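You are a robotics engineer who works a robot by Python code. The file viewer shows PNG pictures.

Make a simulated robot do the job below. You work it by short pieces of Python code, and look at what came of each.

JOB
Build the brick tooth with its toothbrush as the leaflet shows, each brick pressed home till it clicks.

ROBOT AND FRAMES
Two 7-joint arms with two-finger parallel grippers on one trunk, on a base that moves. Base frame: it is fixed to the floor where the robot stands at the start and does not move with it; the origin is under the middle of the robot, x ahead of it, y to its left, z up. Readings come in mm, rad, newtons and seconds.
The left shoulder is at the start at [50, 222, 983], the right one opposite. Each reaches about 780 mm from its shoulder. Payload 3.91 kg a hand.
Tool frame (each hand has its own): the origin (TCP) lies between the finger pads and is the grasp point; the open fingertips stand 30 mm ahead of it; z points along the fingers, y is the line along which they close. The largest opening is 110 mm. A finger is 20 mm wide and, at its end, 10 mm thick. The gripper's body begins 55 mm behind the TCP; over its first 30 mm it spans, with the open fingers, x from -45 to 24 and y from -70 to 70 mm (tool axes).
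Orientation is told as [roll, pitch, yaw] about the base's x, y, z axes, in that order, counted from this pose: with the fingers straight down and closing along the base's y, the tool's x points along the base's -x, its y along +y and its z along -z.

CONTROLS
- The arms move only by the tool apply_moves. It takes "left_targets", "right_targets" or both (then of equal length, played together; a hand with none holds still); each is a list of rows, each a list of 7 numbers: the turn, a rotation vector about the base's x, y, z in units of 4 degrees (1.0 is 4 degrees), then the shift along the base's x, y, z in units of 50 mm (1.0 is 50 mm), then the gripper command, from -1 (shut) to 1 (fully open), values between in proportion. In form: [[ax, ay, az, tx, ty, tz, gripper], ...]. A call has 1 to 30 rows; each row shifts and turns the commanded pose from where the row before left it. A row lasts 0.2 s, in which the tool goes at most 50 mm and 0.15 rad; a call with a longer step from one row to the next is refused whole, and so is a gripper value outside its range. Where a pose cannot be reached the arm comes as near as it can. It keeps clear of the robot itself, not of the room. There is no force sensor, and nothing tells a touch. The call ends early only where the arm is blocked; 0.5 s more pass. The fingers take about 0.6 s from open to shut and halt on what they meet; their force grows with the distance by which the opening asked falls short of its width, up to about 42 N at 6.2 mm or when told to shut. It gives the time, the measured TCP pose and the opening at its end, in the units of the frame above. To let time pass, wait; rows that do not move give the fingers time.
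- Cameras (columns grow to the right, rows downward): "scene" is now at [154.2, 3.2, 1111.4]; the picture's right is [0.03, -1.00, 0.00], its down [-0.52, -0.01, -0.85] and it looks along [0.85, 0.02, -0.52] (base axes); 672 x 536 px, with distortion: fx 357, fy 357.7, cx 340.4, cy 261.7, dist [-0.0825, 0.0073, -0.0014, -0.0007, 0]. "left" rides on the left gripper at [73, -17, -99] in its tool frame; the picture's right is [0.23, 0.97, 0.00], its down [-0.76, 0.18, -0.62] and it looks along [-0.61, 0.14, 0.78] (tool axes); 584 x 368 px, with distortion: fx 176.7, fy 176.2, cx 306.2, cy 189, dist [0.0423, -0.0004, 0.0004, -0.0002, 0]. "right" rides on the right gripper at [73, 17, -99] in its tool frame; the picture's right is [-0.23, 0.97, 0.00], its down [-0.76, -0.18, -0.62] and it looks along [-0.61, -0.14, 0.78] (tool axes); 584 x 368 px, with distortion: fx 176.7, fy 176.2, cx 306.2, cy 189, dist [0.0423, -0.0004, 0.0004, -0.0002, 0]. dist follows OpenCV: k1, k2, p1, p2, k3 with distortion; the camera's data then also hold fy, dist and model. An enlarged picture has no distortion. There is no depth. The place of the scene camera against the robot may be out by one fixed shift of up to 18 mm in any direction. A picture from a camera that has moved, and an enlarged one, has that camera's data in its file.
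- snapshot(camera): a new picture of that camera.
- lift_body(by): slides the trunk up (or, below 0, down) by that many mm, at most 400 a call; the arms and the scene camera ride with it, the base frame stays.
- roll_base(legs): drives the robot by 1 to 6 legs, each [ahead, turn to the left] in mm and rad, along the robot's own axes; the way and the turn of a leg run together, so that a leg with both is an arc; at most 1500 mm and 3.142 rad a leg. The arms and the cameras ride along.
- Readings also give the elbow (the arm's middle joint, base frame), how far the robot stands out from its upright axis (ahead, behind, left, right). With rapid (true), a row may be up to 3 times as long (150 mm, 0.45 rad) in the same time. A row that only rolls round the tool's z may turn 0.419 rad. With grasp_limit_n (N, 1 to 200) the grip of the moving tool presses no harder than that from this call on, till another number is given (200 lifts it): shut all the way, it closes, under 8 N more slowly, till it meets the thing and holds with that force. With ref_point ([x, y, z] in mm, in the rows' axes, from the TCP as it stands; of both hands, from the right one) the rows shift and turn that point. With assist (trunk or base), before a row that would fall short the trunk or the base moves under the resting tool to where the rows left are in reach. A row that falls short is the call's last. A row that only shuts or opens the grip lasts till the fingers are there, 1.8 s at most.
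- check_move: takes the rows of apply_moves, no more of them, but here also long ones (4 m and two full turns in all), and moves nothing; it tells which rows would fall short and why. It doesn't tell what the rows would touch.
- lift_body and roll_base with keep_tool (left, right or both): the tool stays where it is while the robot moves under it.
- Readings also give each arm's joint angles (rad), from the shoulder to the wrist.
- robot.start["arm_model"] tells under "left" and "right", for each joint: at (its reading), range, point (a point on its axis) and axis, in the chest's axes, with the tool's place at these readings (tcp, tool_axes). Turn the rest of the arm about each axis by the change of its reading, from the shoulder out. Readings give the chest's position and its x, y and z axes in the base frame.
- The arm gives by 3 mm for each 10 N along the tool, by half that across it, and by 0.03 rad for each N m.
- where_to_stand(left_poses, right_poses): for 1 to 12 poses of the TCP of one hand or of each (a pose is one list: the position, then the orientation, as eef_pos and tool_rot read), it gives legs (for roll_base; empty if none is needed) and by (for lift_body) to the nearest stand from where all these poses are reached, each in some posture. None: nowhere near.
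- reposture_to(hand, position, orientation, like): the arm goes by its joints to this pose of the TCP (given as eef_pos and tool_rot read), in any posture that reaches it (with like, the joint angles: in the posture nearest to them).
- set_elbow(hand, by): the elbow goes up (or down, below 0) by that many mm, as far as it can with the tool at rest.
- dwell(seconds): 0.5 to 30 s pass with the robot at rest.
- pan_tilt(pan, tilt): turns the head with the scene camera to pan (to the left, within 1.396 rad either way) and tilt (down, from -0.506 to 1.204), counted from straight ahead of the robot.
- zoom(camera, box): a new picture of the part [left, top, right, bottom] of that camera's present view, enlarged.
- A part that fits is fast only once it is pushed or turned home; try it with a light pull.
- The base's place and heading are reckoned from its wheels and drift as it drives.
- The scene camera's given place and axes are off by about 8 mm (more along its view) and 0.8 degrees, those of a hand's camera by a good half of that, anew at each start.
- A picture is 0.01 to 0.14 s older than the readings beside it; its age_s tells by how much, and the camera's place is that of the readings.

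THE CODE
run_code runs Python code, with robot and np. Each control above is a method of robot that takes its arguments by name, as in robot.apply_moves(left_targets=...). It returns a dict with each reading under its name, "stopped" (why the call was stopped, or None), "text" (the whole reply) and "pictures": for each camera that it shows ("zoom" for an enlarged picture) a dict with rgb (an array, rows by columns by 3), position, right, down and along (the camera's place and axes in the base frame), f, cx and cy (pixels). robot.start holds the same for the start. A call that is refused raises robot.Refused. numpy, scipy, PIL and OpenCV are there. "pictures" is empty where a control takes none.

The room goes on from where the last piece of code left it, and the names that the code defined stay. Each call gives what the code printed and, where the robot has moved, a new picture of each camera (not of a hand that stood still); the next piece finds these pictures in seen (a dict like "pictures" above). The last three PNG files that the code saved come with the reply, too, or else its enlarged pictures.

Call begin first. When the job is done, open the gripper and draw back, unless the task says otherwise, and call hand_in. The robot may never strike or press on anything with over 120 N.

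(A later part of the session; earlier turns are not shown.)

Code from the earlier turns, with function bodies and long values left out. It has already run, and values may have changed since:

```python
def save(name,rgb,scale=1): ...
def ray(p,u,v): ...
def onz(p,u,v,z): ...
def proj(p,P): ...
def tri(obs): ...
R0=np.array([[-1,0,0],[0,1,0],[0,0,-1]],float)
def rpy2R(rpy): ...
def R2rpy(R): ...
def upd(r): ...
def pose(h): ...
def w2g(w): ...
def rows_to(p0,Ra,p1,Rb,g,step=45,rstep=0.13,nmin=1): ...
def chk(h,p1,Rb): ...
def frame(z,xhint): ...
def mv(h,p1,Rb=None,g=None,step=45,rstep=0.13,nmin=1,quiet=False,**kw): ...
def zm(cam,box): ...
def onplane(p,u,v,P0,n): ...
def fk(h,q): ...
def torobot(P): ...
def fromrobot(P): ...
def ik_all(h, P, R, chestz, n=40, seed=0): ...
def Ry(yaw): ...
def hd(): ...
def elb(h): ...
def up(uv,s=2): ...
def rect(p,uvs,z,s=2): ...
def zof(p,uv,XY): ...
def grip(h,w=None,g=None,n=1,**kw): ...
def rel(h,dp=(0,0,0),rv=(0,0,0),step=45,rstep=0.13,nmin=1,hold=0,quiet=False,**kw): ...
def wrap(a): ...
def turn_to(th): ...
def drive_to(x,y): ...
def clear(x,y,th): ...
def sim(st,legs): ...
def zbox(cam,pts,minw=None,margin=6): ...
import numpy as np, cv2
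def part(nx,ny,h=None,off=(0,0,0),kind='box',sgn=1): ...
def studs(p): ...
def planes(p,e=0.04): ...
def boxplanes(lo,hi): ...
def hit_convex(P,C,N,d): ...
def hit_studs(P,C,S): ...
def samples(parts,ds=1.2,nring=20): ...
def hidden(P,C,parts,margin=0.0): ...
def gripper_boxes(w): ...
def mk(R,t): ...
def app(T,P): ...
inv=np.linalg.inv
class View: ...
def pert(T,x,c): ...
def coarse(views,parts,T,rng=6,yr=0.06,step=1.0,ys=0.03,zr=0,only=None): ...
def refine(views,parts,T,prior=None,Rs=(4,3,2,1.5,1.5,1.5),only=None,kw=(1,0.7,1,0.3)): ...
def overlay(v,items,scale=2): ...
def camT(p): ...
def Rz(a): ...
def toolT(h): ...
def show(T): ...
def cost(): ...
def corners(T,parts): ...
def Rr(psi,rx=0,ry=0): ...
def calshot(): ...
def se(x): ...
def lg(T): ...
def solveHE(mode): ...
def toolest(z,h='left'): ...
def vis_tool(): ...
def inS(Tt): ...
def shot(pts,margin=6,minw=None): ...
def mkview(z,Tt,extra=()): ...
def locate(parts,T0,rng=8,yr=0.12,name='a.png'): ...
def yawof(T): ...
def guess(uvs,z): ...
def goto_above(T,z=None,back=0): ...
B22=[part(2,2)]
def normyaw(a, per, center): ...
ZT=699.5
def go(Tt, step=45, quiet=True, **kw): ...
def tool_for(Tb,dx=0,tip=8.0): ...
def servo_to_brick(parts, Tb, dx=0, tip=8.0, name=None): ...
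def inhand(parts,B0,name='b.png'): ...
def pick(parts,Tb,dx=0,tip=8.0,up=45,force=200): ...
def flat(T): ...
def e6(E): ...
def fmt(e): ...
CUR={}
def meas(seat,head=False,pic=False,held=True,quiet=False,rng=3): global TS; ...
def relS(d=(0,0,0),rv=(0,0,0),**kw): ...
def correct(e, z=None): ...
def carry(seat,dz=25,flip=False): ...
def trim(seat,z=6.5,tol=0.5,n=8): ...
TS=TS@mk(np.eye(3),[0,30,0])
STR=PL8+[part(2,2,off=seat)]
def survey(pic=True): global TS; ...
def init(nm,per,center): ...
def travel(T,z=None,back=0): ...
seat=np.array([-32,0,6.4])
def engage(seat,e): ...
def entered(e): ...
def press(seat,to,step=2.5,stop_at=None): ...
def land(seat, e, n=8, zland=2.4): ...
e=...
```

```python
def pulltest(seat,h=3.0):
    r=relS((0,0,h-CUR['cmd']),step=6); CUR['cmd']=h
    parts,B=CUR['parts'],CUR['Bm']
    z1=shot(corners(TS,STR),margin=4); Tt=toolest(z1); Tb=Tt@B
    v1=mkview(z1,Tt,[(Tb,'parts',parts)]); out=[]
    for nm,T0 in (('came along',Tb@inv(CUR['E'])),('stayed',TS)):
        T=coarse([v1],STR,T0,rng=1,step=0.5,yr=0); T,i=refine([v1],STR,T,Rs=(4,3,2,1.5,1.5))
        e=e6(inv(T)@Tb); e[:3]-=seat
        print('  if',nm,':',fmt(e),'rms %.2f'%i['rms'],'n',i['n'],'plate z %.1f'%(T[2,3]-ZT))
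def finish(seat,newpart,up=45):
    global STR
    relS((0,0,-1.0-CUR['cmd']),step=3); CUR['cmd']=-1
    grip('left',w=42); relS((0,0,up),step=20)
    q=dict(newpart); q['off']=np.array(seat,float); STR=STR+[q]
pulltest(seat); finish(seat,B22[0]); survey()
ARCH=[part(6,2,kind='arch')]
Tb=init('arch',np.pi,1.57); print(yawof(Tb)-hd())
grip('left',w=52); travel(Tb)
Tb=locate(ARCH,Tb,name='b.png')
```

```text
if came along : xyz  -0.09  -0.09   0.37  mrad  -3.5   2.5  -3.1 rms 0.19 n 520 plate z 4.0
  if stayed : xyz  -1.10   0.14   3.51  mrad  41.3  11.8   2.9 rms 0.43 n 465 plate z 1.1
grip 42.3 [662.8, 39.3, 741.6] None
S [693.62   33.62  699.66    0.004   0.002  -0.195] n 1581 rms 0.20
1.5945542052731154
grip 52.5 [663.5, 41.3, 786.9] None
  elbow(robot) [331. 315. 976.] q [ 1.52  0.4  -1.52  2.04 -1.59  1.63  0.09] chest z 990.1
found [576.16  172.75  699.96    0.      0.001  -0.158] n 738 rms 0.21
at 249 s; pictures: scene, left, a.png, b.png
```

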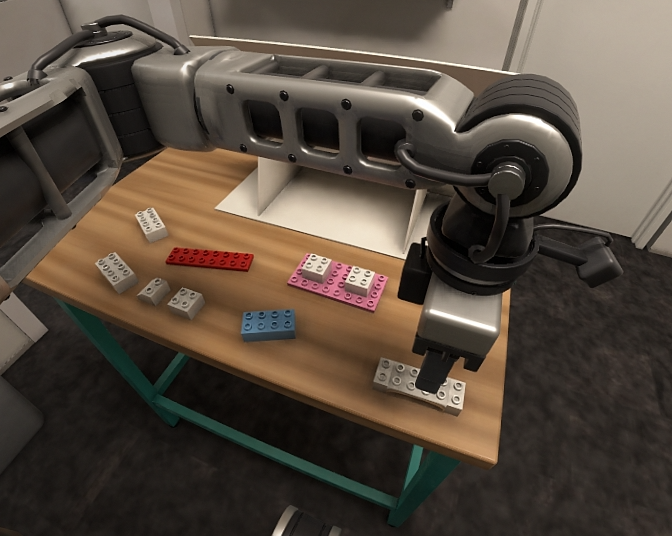

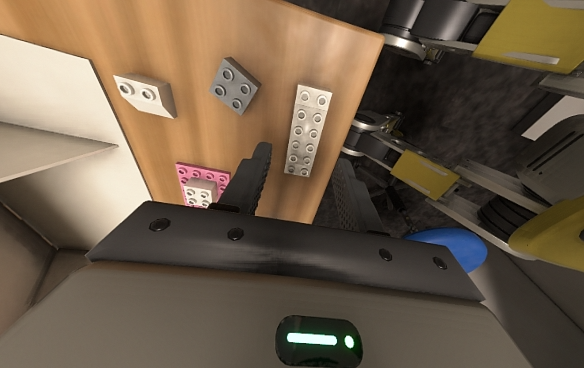

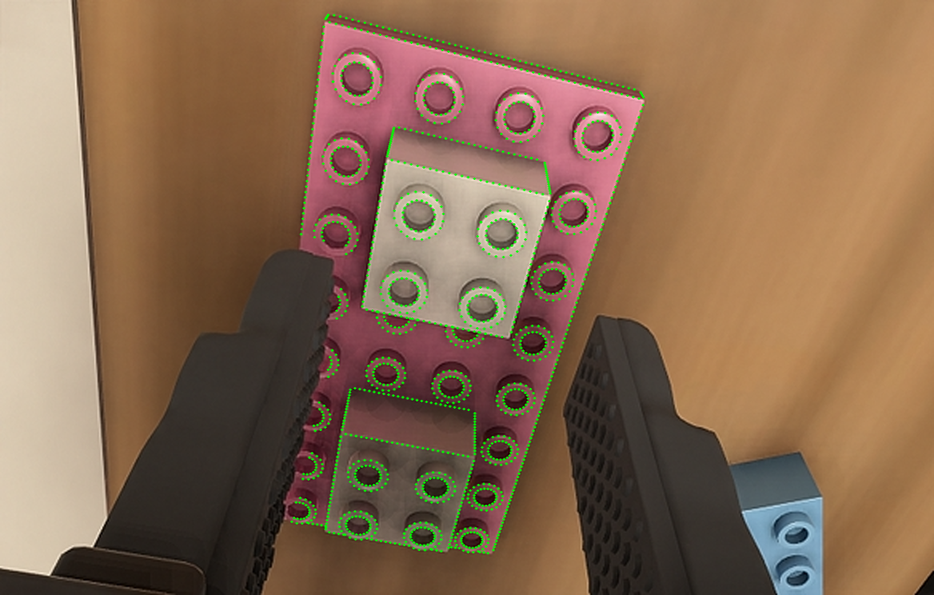

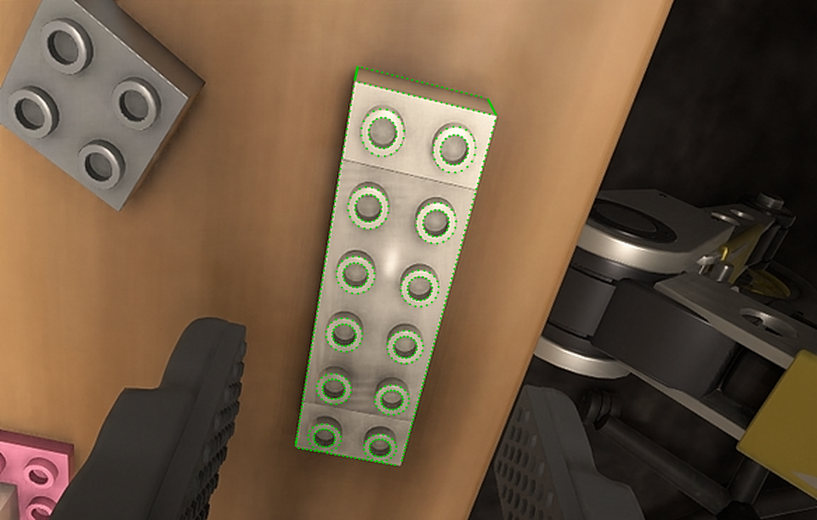

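```python
B=pick(ARCH,Tb,tip=5,up=70); B[:3,:3]=R0; CUR.update(parts=ARCH,B=B)
seat=np.array([0,0,6.4+19.2])
carry(seat,dz=20)
e=meas(seat,head=True,pic=1)
```

```text
brick [576.79  173.12  699.05    0.      0.001  -0.158] rms 0.26 to go [  0.02   1.29 -21.52] [-0.001 -0.008 -0.001]
left [575.9, 170.6, 737.5] [0.006, -0.002, -0.157] w 52.5
brick [576.14  172.79  700.24    0.      0.     -0.158] rms 0.29 to go [ 0.96  2.05 -1.8 ] [-0.005  0.003 -0.001]
left [576.3, 172.7, 735.1] [-0.005, -0.005, -0.156] w 52.5
brick [576.32  172.66  699.87    0.      0.     -0.156] rms 0.26 to go [ 0.37 -1.01  0.38] [ 0.005  0.003 -0.001]
grip 30.9 [576.1, 174.2, 735.4] None
grip 30.5 [576.1, 174.2, 735.4] None
left [575.4, 174.8, 805.8] [-0.003, -0.007, -0.156] w 30.5
in hand [-0.34  0.05 35.3 ] [-5.3  3.8 -1. ] n 595 rms 0.21 sd [0.093 0.056 0.171 0.007 0.003 0.002]
  elbow(robot) [274. 413. 971.] q [ 1.51  0.77 -1.54  1.79 -1.62  1.56 -0.55] chest z 983.8
hand  xyz   0.89   0.09  20.68  mrad  -6.1   6.0  -2.3 | n 834 rms 0.23 0.23 | slip [-0.08 -0.09  0.01] | S [692.18   33.68  699.52   -0.197]
both  xyz   0.91   0.16  20.65  mrad  -3.3   6.2  -2.1 | n 1360 959 rms 0.29 0.24
at 259 s; pictures: scene, left, a.png, b.png
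```

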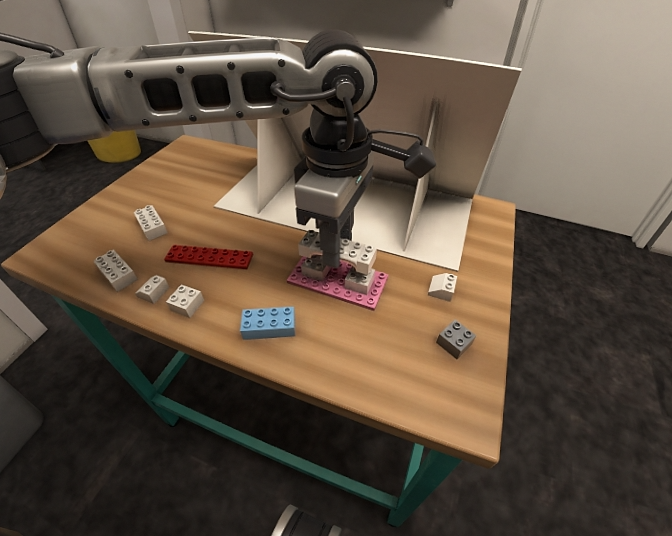

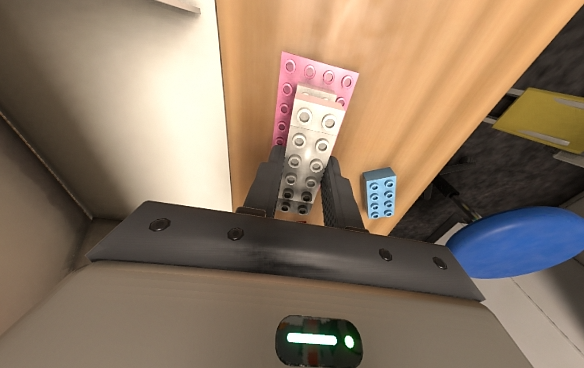

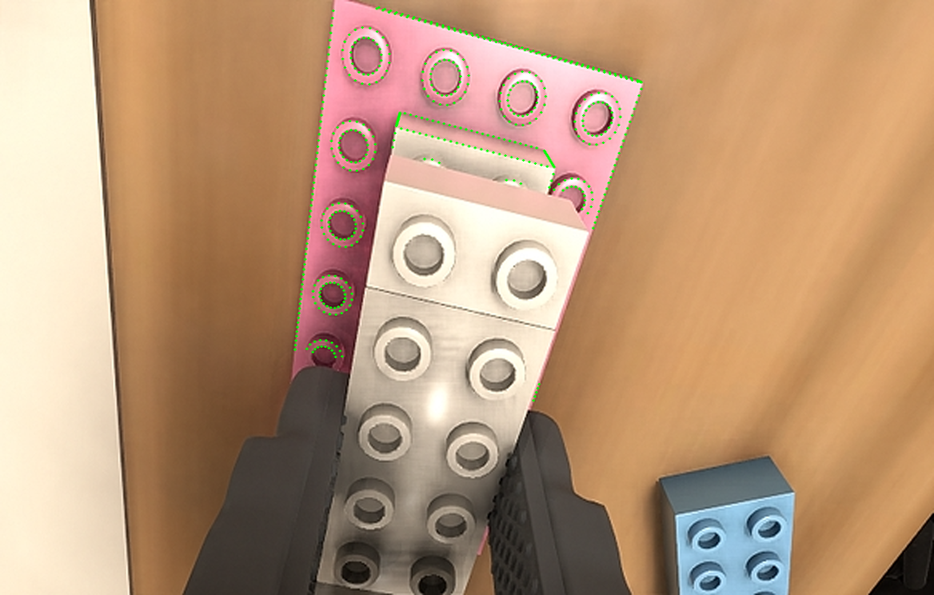

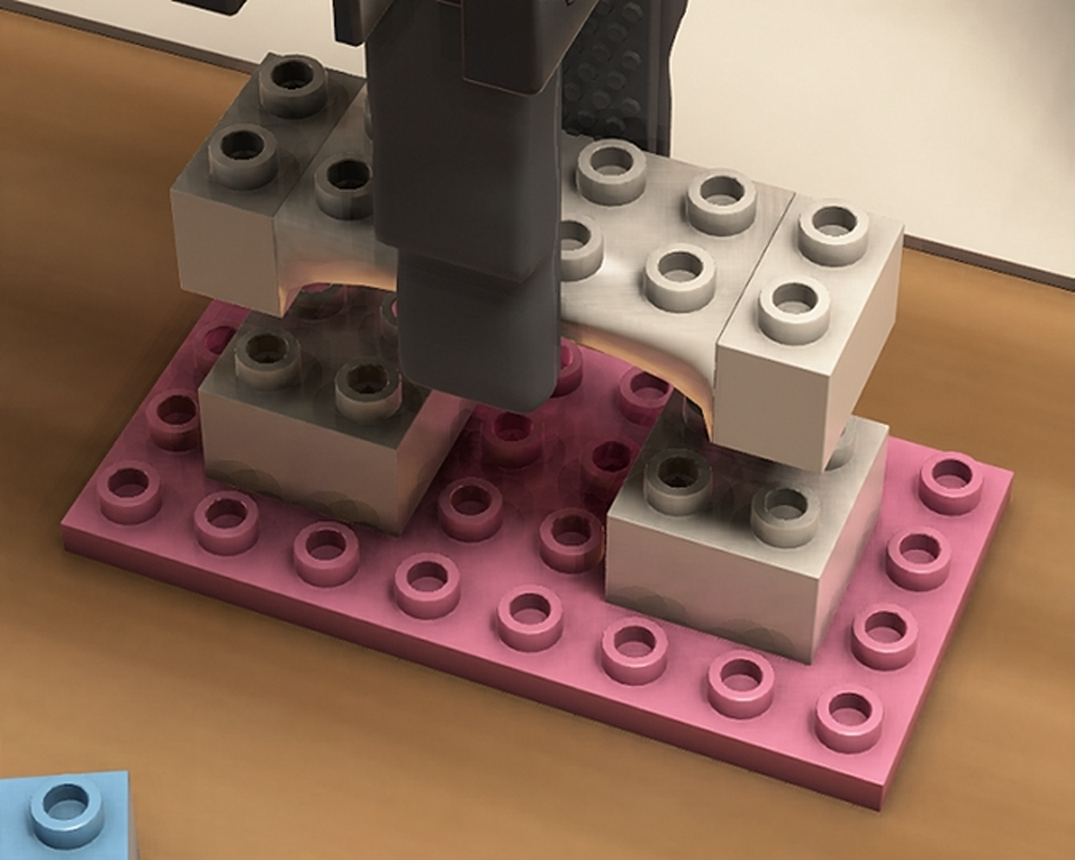

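```python
def entered(e):
    L=CUR.get('half',CUR['parts'][0]['nx']*8-8)
    return e[2]+abs(e[4])*L*0.8<3.95 and np.hypot(e[0],abs(e[1])+abs(e[5])*L*0.7)<0.7
e=land(seat,e)
if entered(e):
    e=press(seat,-11); e=meas(seat,head=True,pic=1)
```

```text
hand  xyz  -0.55   1.13   6.15  mrad  -6.5   0.9  -2.8 | n 989 rms 0.24 0.22 | slip [-0.07 -0.03  0.06] | S [692.98   32.15  699.97   -0.195]
hand  xyz  -0.08  -0.18   6.90  mrad   4.6   4.1  -1.5 | n 952 rms 0.24 0.22 | slip [-0.05 -0.07  0.02] | S [692.66   33.42  699.76   -0.195]
hand  xyz  -0.03  -0.09   3.61  mrad   1.8   2.6   0.8 | n 993 rms 0.23 0.23 | slip [-0.05 -0.07  0.01] | S [692.74   34.6   698.97   -0.193]
entered
cmd -0.1  hand  xyz  -0.02  -0.09   3.26  mrad   1.1   2.4   1.1 | n 986 rms 0.23 0.23 | slip [-0.04 -0.07 -0.02] | S [692.67   34.58  698.97   -0.192]
cmd -2.6  hand  xyz   0.00  -0.09   0.49  mrad   1.8  -2.2   0.6 | n 946 rms 0.22 0.23 | slip [-0.05 -0.07 -0.04] | S [692.54   33.23  699.56   -0.194]
cmd -5.1  hand  xyz  -0.04  -0.12   0.30  mrad   1.6  -2.1   0.7 | n 966 rms 0.22 0.23 | slip [-0.02 -0.05  0.  ] | S [692.91   33.14  699.82   -0.193]
cmd -7.6  hand  xyz  -0.03  -0.11   0.20  mrad  -1.8  -0.3   0.5 | n 962 rms 0.23 0.23 | slip [-0.03 -0.04 -0.01] | S [692.94   33.18  699.91   -0.193]
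cmd -10.1  hand  xyz  -0.03  -0.11   0.20  mrad  -1.4  -0.6   0.5 | n 958 rms 0.22 0.23 | slip [-0.03 -0.04 -0.01] | S [692.94   33.15  699.92   -0.193]
cmd -11.0  hand  xyz  -0.05  -0.11   0.22  mrad  -1.9  -0.5   0.4 | n 963 rms 0.22 0.23 | slip [-0.01 -0.04 -0.04] | S [692.95   33.14  699.92   -0.193]
hand  xyz  -0.04  -0.11   0.20  mrad  -1.7  -0.5   0.5 | n 962 rms 0.22 0.23 | slip [-0.03 -0.04 -0.01] | S [692.95   33.14  699.92   -0.193]
both  xyz  -0.05  -0.05   0.22  mrad   1.7  -0.6   0.5 | n 1073 888 rms 0.27 0.23
at 264 s; pictures: scene, left, a.png, b.png
```

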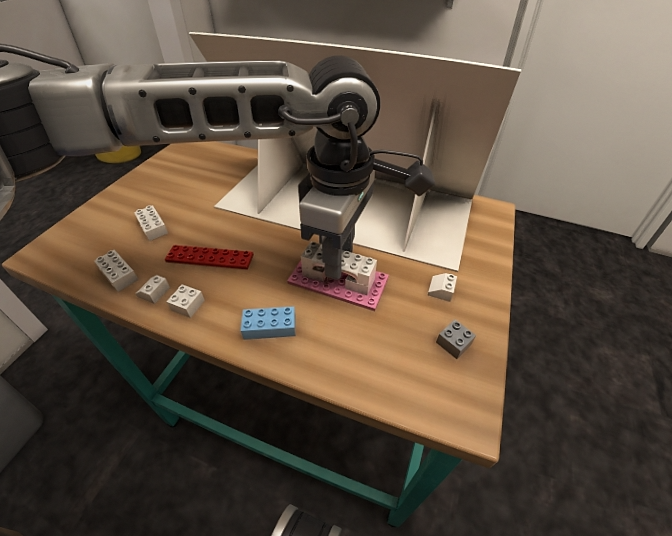

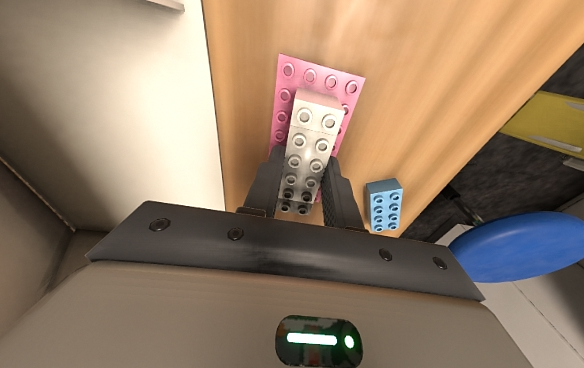

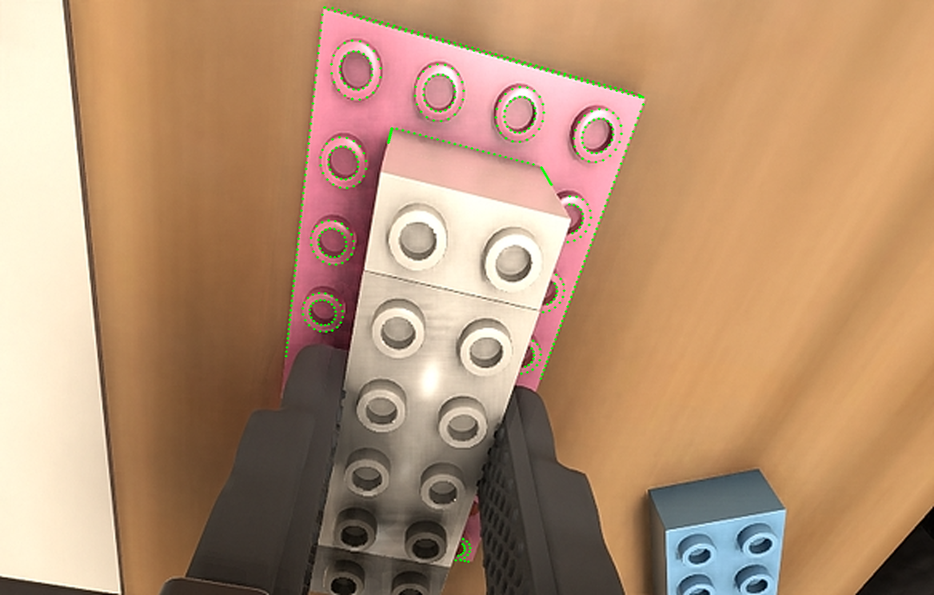

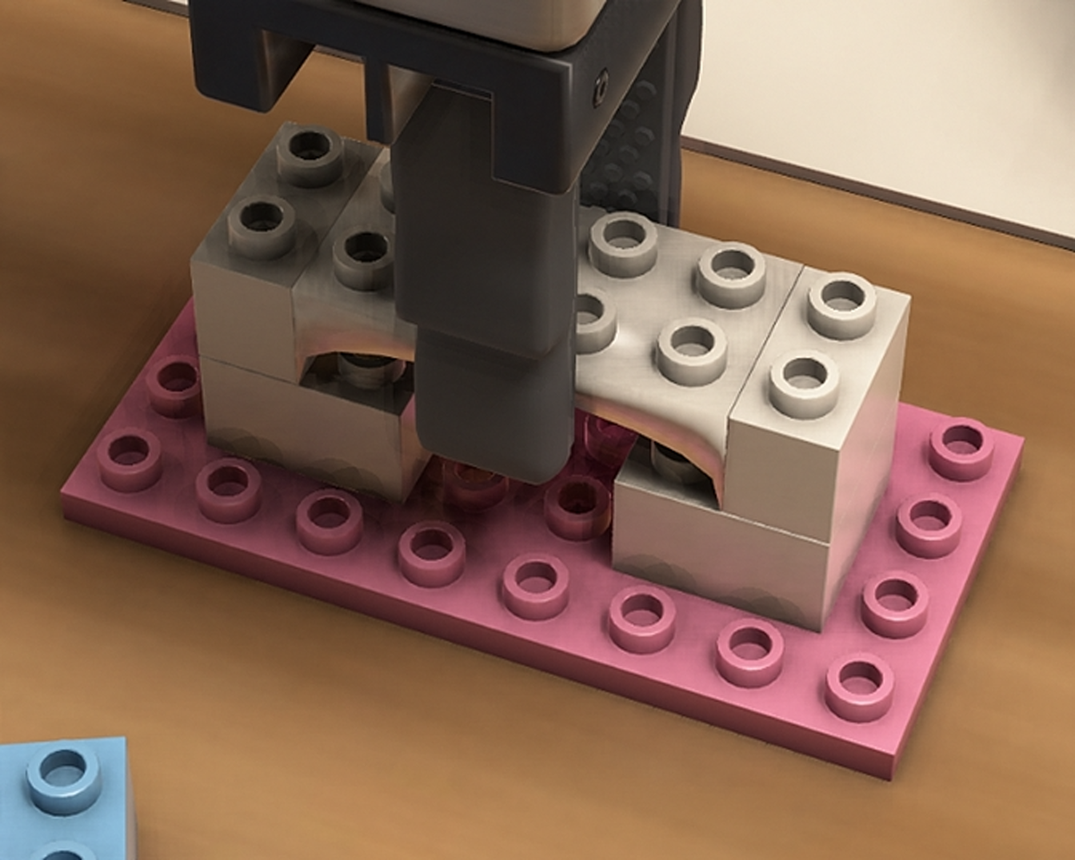

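```python
pulltest(seat); finish(seat,ARCH[0]); survey()
B24=[part(4,2)]
Tb=init('w2',np.pi,1.57); print(yawof(Tb)-hd())
grip('left',w=50); travel(Tb)
Tb=locate(B24,Tb,name='b.png')
```

```text
if came along : xyz  -0.02  -0.10   0.24  mrad  -1.7   0.4   0.4 rms 0.25 n 618 plate z 2.5
  if stayed : xyz   0.28  -0.64   1.32  mrad  29.4  27.6  -2.2 rms 0.35 n 590 plate z 1.4
grip 42.8 [693.4, 33.6, 759.2] None
S [693.99   33.14  699.09    0.004  -0.001  -0.19 ] n 1651 rms 0.22
1.1681562569314377
grip 50.1 [692.6, 33.4, 803.6] None
  elbow(robot) [ 43. 517. 993.] q [ 1.45  1.67 -1.45  1.86 -1.56  1.58 -1.78] chest z 987.3
found [1009.35    85.98   699.72    -0.      -0.001   -0.538] n 529 rms 0.16
at 272 s; pictures: scene, left, a.png, b.png
```

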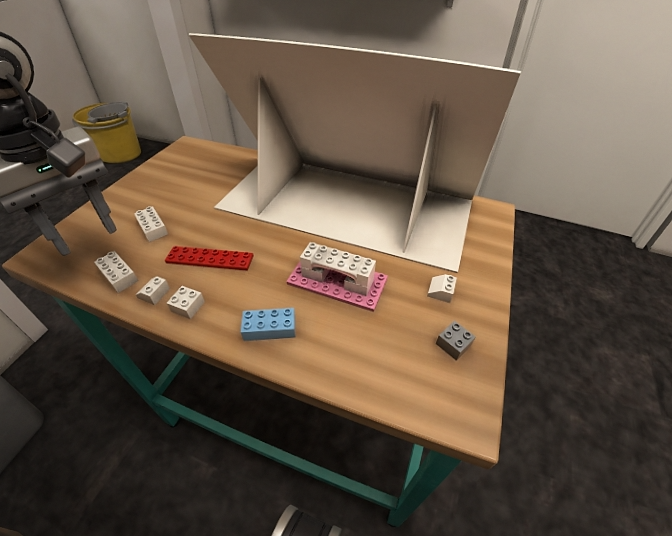

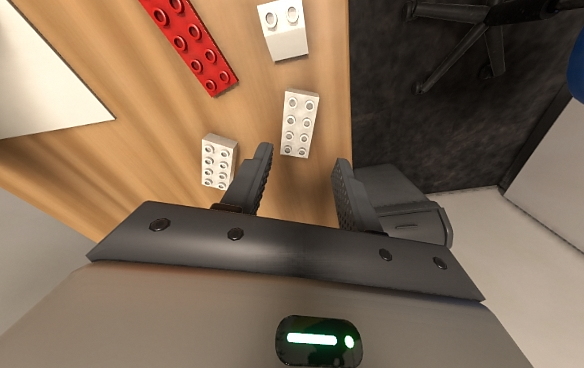

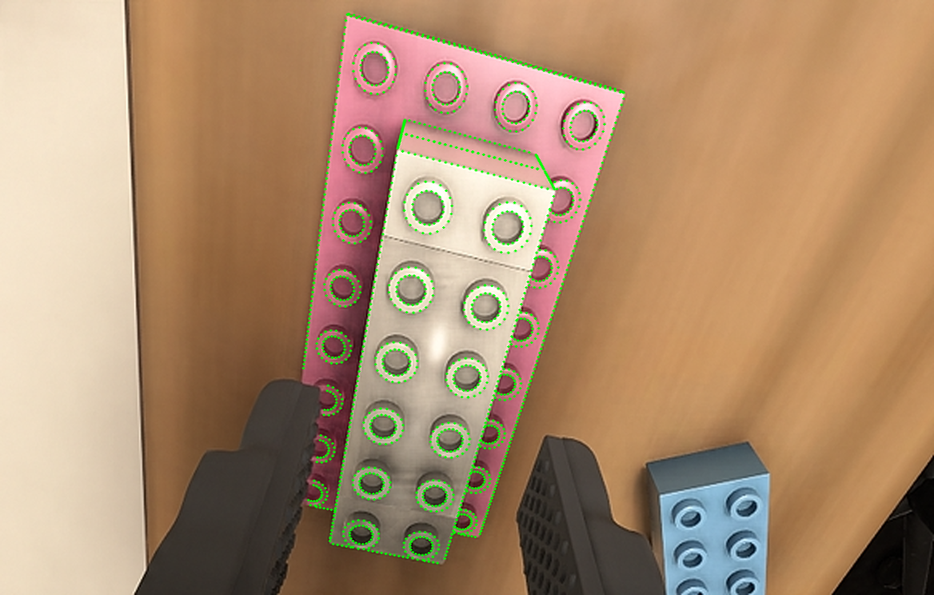

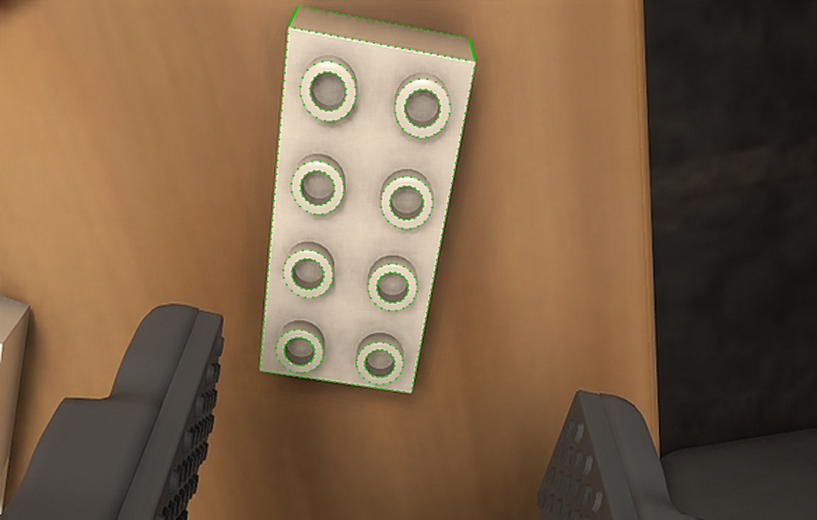

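```python
def top(): return ZT+max(q['off'][2]+q['h'] for q in STR)+4.2
def fetch(parts,Tb,seat,dx=0,tip=8,dz=20):
    B=pick(parts,Tb,dx=dx,tip=tip,up=40); B[:3,:3]=R0; CUR.update(parts=parts,B=B)
    CUR['zc']=top()+15+B[2,3]
    carry(seat,dz=dz)
    return meas(seat,head=True,pic=1)
seat=np.array([32,0,6.4+2*19.2])
e=fetch(B24,Tb,seat,dx=-8,tip=6)
```

```text
brick [1009.07    86.41   700.2     -0.      -0.      -0.538] rms 0.19 to go [  0.03  -0.57 -23.34] [0.    0.005 0.003]
left [1002.0, 90.6, 735.7] [-0.003, 0.002, -0.54] w 50.1
brick [1009.33    85.71   700.1     -0.      -0.001   -0.537] rms 0.22 to go [ 0.65 -0.49  0.18] [ 0.003 -0.004  0.003]
grip 31.1 [1001.9, 90.7, 735.7] None
grip 30.3 [1001.9, 90.6, 735.7] None
left [1002.6, 89.8, 777.1] [-0.003, 0.002, -0.54] w 30.3
in hand [-9.09  0.15 35.95] [-6.  -4.6 -4.9] n 452 rms 0.23 sd [0.153 0.057 0.213 0.006 0.004 0.002]
  elbow(robot) [264. 425. 962.] q [ 1.44  0.83 -1.4   1.8  -1.64  1.67 -0.59] chest z 987.3
hand  xyz   0.83   1.11  20.26  mrad  -4.9  -0.2   5.7 | n 1396 rms 0.27 0.23 | slip [ 0.11 -0.15 -0.13] | S [694.23   32.93  699.75   -0.191]
both  xyz   0.89   1.14  20.21  mrad  -4.1  -2.3   5.9 | n 1614 701 rms 0.32 0.28
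at 280 s; pictures: scene, left, a.png, b.png
```

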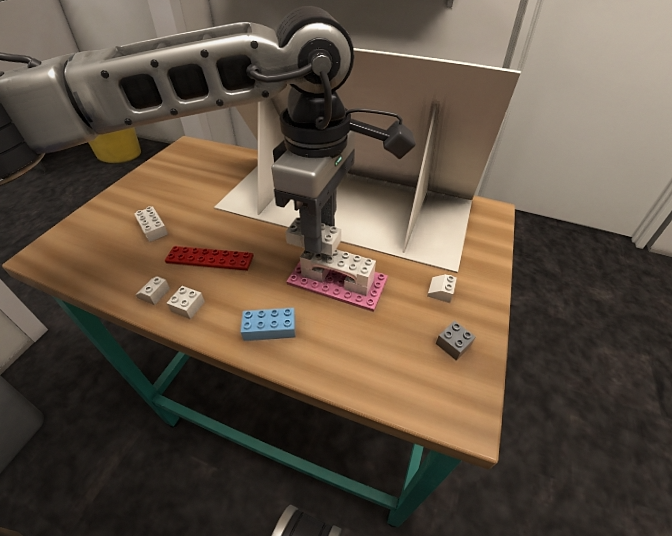

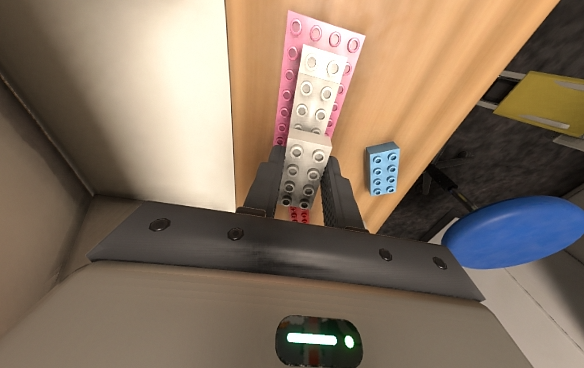

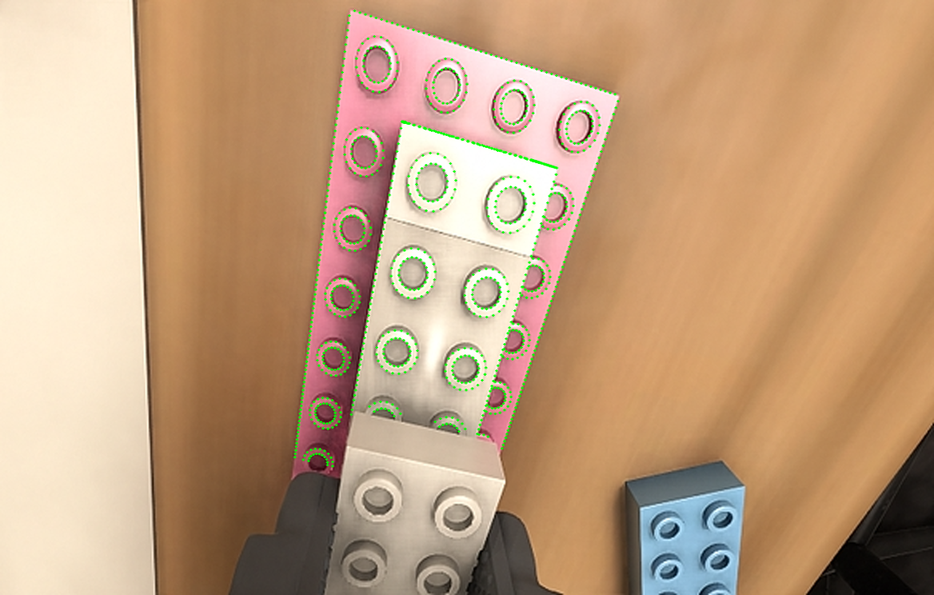

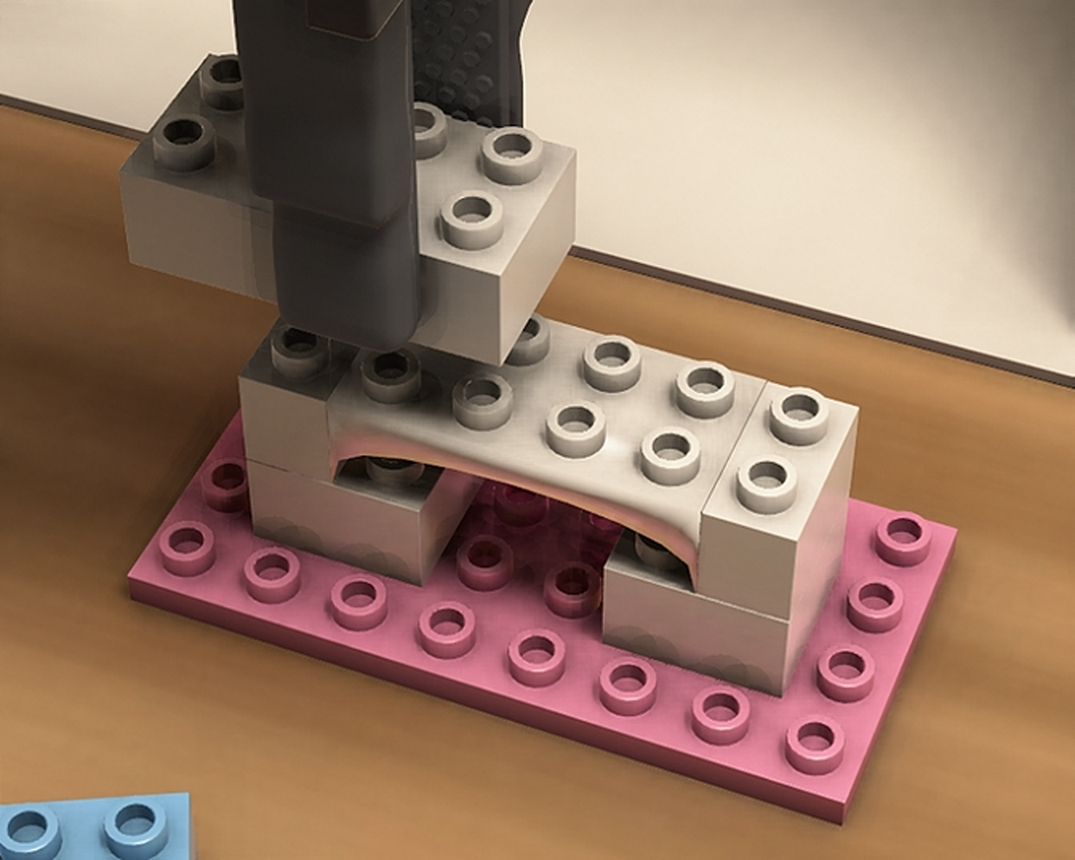

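```python
e=land(seat,e)
if entered(e):
    e=press(seat,-13); e=meas(seat,head=True,pic=1)
```

```text
hand  xyz   0.86  -1.45   8.40  mrad  -7.6  -1.1  -3.2 | n 1276 rms 0.27 0.22 | slip [ 0.11 -0.16 -0.08] | S [693.7    32.65  699.18   -0.192]
hand  xyz   0.58  -0.72   8.14  mrad  -1.5   2.6  -3.5 | n 1267 rms 0.26 0.23 | slip [ 0.14 -0.16 -0.12] | S [693.74   32.79  699.15   -0.193]
hand  xyz  -0.14  -0.12   3.71  mrad  -0.2   3.0  -1.9 | n 1289 rms 0.28 0.23 | slip [ 0.14 -0.16 -0.12] | S [693.99   32.49  700.32   -0.193]
entered
cmd -0.1  hand  xyz  -0.13  -0.13   3.55  mrad  -4.5   0.9  -1.6 | n 1308 rms 0.28 0.24 | slip [ 0.12 -0.18 -0.12] | S [694.42   32.17  700.     -0.193]
cmd -2.6  hand  xyz  -0.14  -0.14   3.35  mrad  -3.2   1.5  -1.6 | n 1308 rms 0.28 0.23 | slip [ 0.12 -0.17 -0.13] | S [694.35   32.18  699.96   -0.194]
cmd -5.1  hand  xyz  -0.13  -0.13   0.35  mrad  -2.4   1.9  -1.4 | n 1283 rms 0.28 0.24 | slip [ 0.11 -0.15 -0.09] | S [693.55   32.57  699.97   -0.193]
cmd -7.6  hand  xyz  -0.11  -0.12   0.30  mrad  -2.7   2.2  -1.4 | n 1288 rms 0.28 0.24 | slip [ 0.11 -0.15 -0.09] | S [693.53   32.6   700.01   -0.193]
cmd -10.1  hand  xyz  -0.13  -0.13   0.31  mrad  -2.7   2.1  -1.4 | n 1291 rms 0.28 0.24 | slip [ 0.11 -0.15 -0.09] | S [693.47   32.56  700.01   -0.193]
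cmd -12.6  hand  xyz  -0.12  -0.12   0.30  mrad  -3.2   2.1  -1.4 | n 1296 rms 0.28 0.24 | slip [ 0.11 -0.16 -0.09] | S [693.47   32.6   699.96   -0.193]
cmd -13.0  hand  xyz  -0.12  -0.13   0.32  mrad  -3.2   2.1  -1.4 | n 1295 rms 0.29 0.24 | slip [ 0.11 -0.15 -0.09] | S [693.47   32.55  699.95   -0.193]
hand  xyz  -0.11  -0.12   0.30  mrad  -3.2   2.2  -1.3 | n 1291 rms 0.28 0.24 | slip [ 0.11 -0.15 -0.1 ] | S [693.46   32.55  699.96   -0.193]
both  xyz  -0.03  -0.09   0.24  mrad  -1.9  -0.6  -1.5 | n 1518 649 rms 0.30 0.28
at 285 s; pictures: scene, left, a.png, b.png
```

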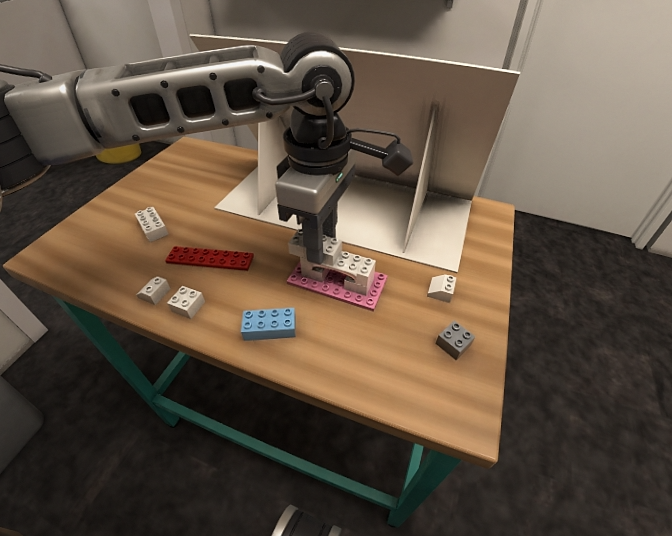

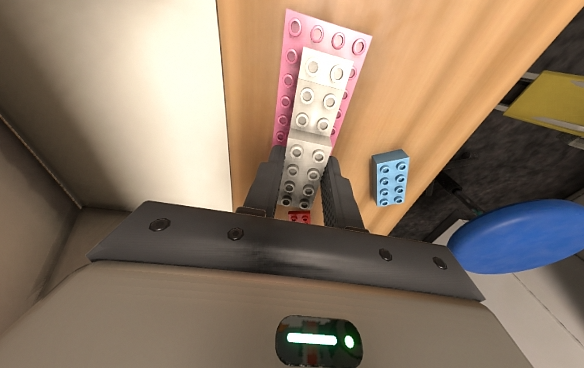

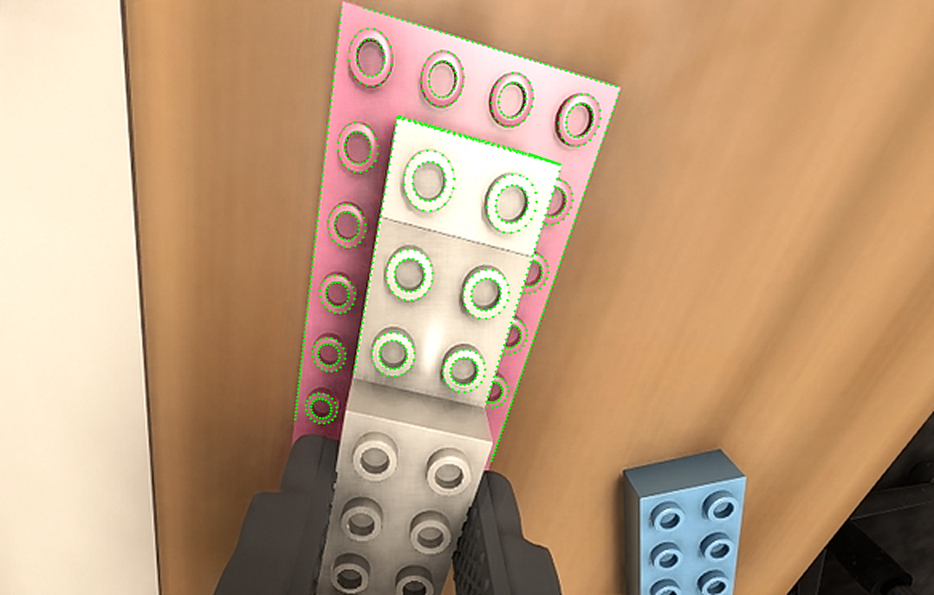

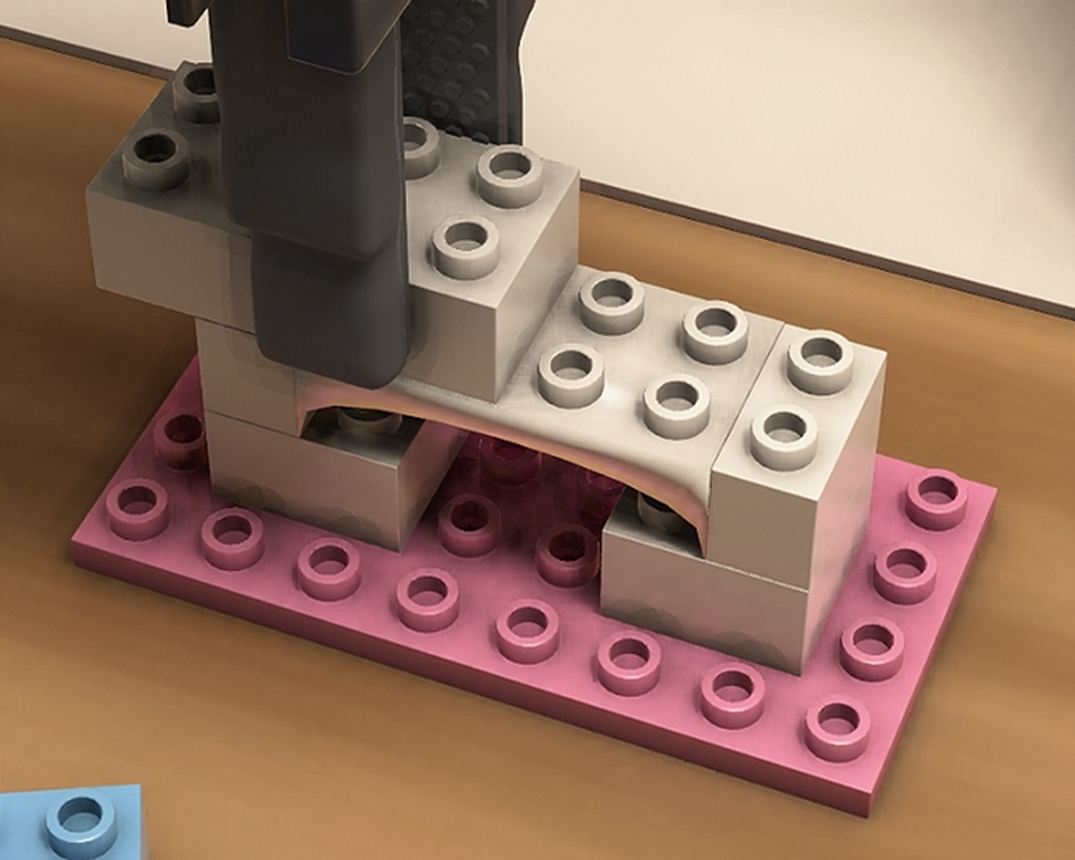

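```python
pulltest(seat); finish(seat,B24[0]); survey()
Tb=init('w1',np.pi,1.57); print(yawof(Tb)-hd())
grip('left',w=50)
go(mk(pose('left')[1],fromrobot((400,300,830))))
travel(Tb)
Tb=locate(B24,Tb,name='b.png')
```

```text
if came along : xyz  -0.11  -0.06   0.46  mrad  -2.3   1.6  -0.4 rms 0.27 n 1126 plate z 3.3
  if stayed : xyz  -0.33   0.10   4.24  mrad   3.2  -7.2   0.4 rms 0.41 n 1003 plate z -0.2
grip 42.1 [715.7, 28.5, 780.1] None
S [693.04   32.83  699.63    0.006  -0.002  -0.196] n 1856 rms 0.25
1.1017969931162455
grip 50.5 [714.9, 29.3, 824.4] None
  elbow(robot) [144. 505. 973.] q [ 1.37  1.31 -1.31  1.35 -1.64  1.62 -2.01] chest z 990.6
found [1017.62   -22.03   699.       0.      -0.      -0.727] n 529 rms 0.17
at 292 s; pictures: scene, left, a.png, b.png
```

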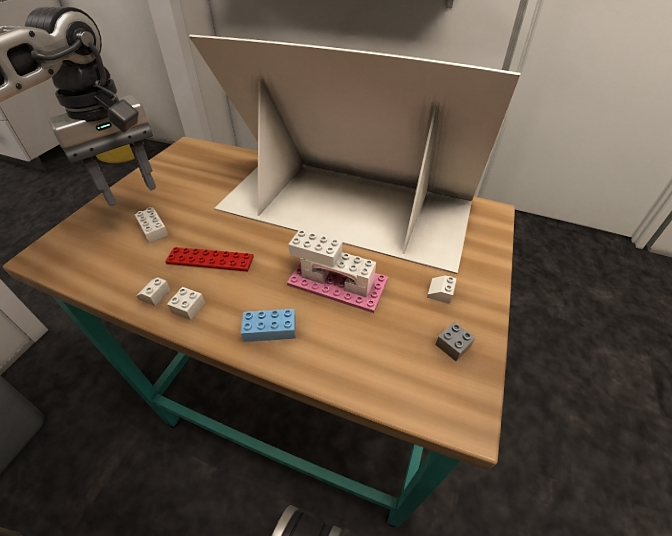

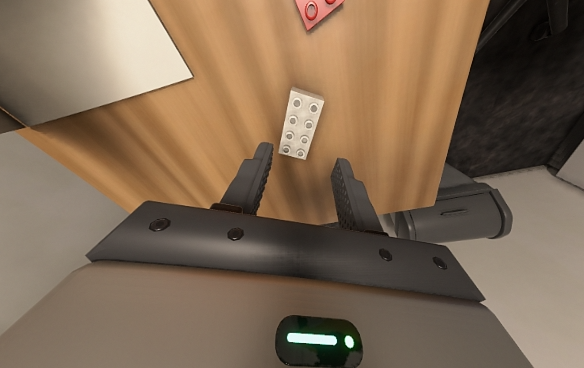

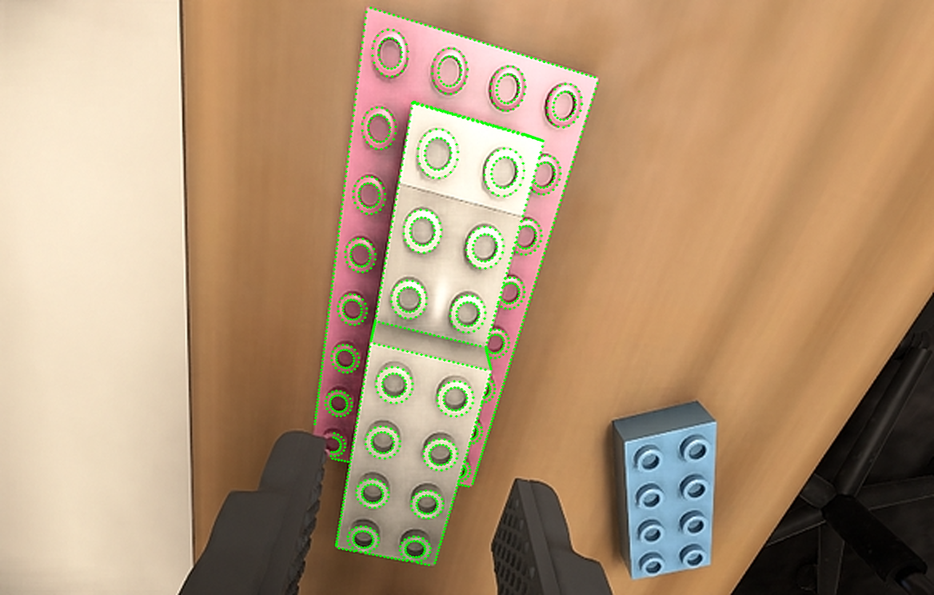

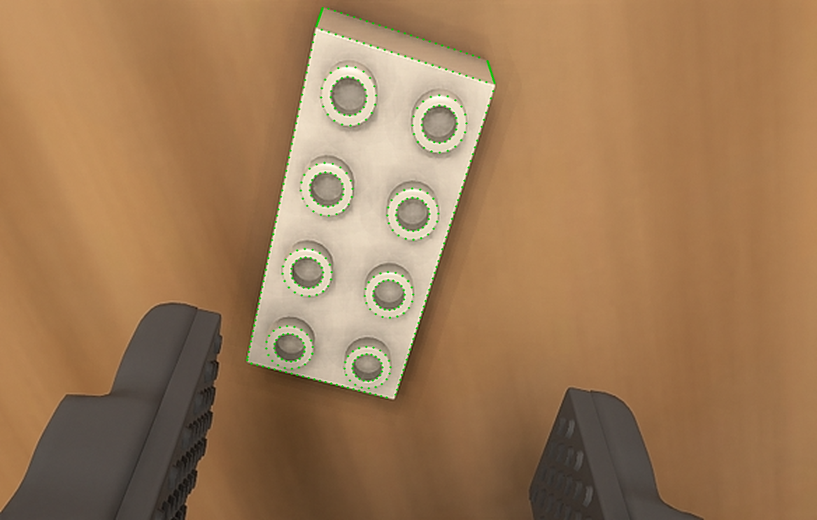

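```python
def fetch(parts,Tb,seat,dx=0,tip=8,dz=26,side=0):
    B=pick(parts,Tb,dx=dx,tip=tip,up=40); B[:3,:3]=R0; CUR.update(parts=parts,B=B)
    CUR['zc']=top()+15+B[2,3]
    carry(np.array(seat)+[side,0,0],dz=dz)
    return meas(seat,head=True,pic=1)
def beside(seat,e,side,z=11):
    ee=e.copy(); ee[0]-=side; correct(ee,z); return meas(seat,head=True,pic=1)
seat=np.array([-32,0,6.4+2*19.2])
e=fetch(B24,Tb,seat,dx=8,tip=6,side=-3.5)
if abs(e[0]+3.5)<2.5 and abs(e[1])<3: e=beside(seat,e,-2.5)
```

```text
brick [1017.4    -22.88   699.81    -0.      -0.001   -0.727] rms 0.19 to go [  0.29  -2.53 -24.52] [-0.002  0.002 -0.004]
left [1023.3, -29.1, 733.4] [0.002, -0.001, -0.724] w 50.5
brick [1017.47   -21.72   699.57     0.001   -0.001   -0.728] rms 0.22 to go [0.82 1.6  1.83] [-0.001  0.002 -0.004]
left [1023.8, -29.0, 736.0] [-0.003, 0.005, -0.729] w 50.5
brick [1017.46   -23.1    699.25     0.001   -0.001   -0.726] rms 0.19 to go [-0.09  0.55 -0.86] [-0.001 -0.007  0.005]
grip 30.8 [1023.8, -29.1, 736.1] None
grip 30.1 [1023.8, -29.1, 736.1] None
left [1022.8, -28.4, 776.1] [-0.003, 0.005, -0.729] w 30.1
in hand [ 8.29  0.12 37.05] [-5.1 -6.6  4.1] n 468 rms 0.19 sd [0.094 0.056 0.178 0.006 0.004 0.002]
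  elbow(robot) [295. 391. 964.] q [ 1.46  0.68 -1.4   1.76 -1.64  1.69 -0.49] chest z 986.1
hand  xyz  -2.81  -0.79  23.56  mrad  -6.0  -3.2  -8.7 | n 948 rms 0.22 0.23 | slip [ 0.08 -0.08 -0.09] | S [693.     33.76  700.63   -0.194]
both  xyz  -2.80  -0.80  23.58  mrad  -6.0  -5.5 -10.1 | n 1892 782 rms 0.33 0.37
hand  xyz  -3.50   0.26  11.21  mrad   2.8  -6.7   0.2 | n 882 rms 0.21 0.22 | slip [ 0.08 -0.09 -0.08] | S [693.46   32.84  699.32   -0.195]
both  xyz  -3.35   0.29  11.06  mrad   4.0  -9.7  -0.9 | n 1588 791 rms 0.35 0.23
at 303 s; pictures: scene, left, a.png, b.png
```

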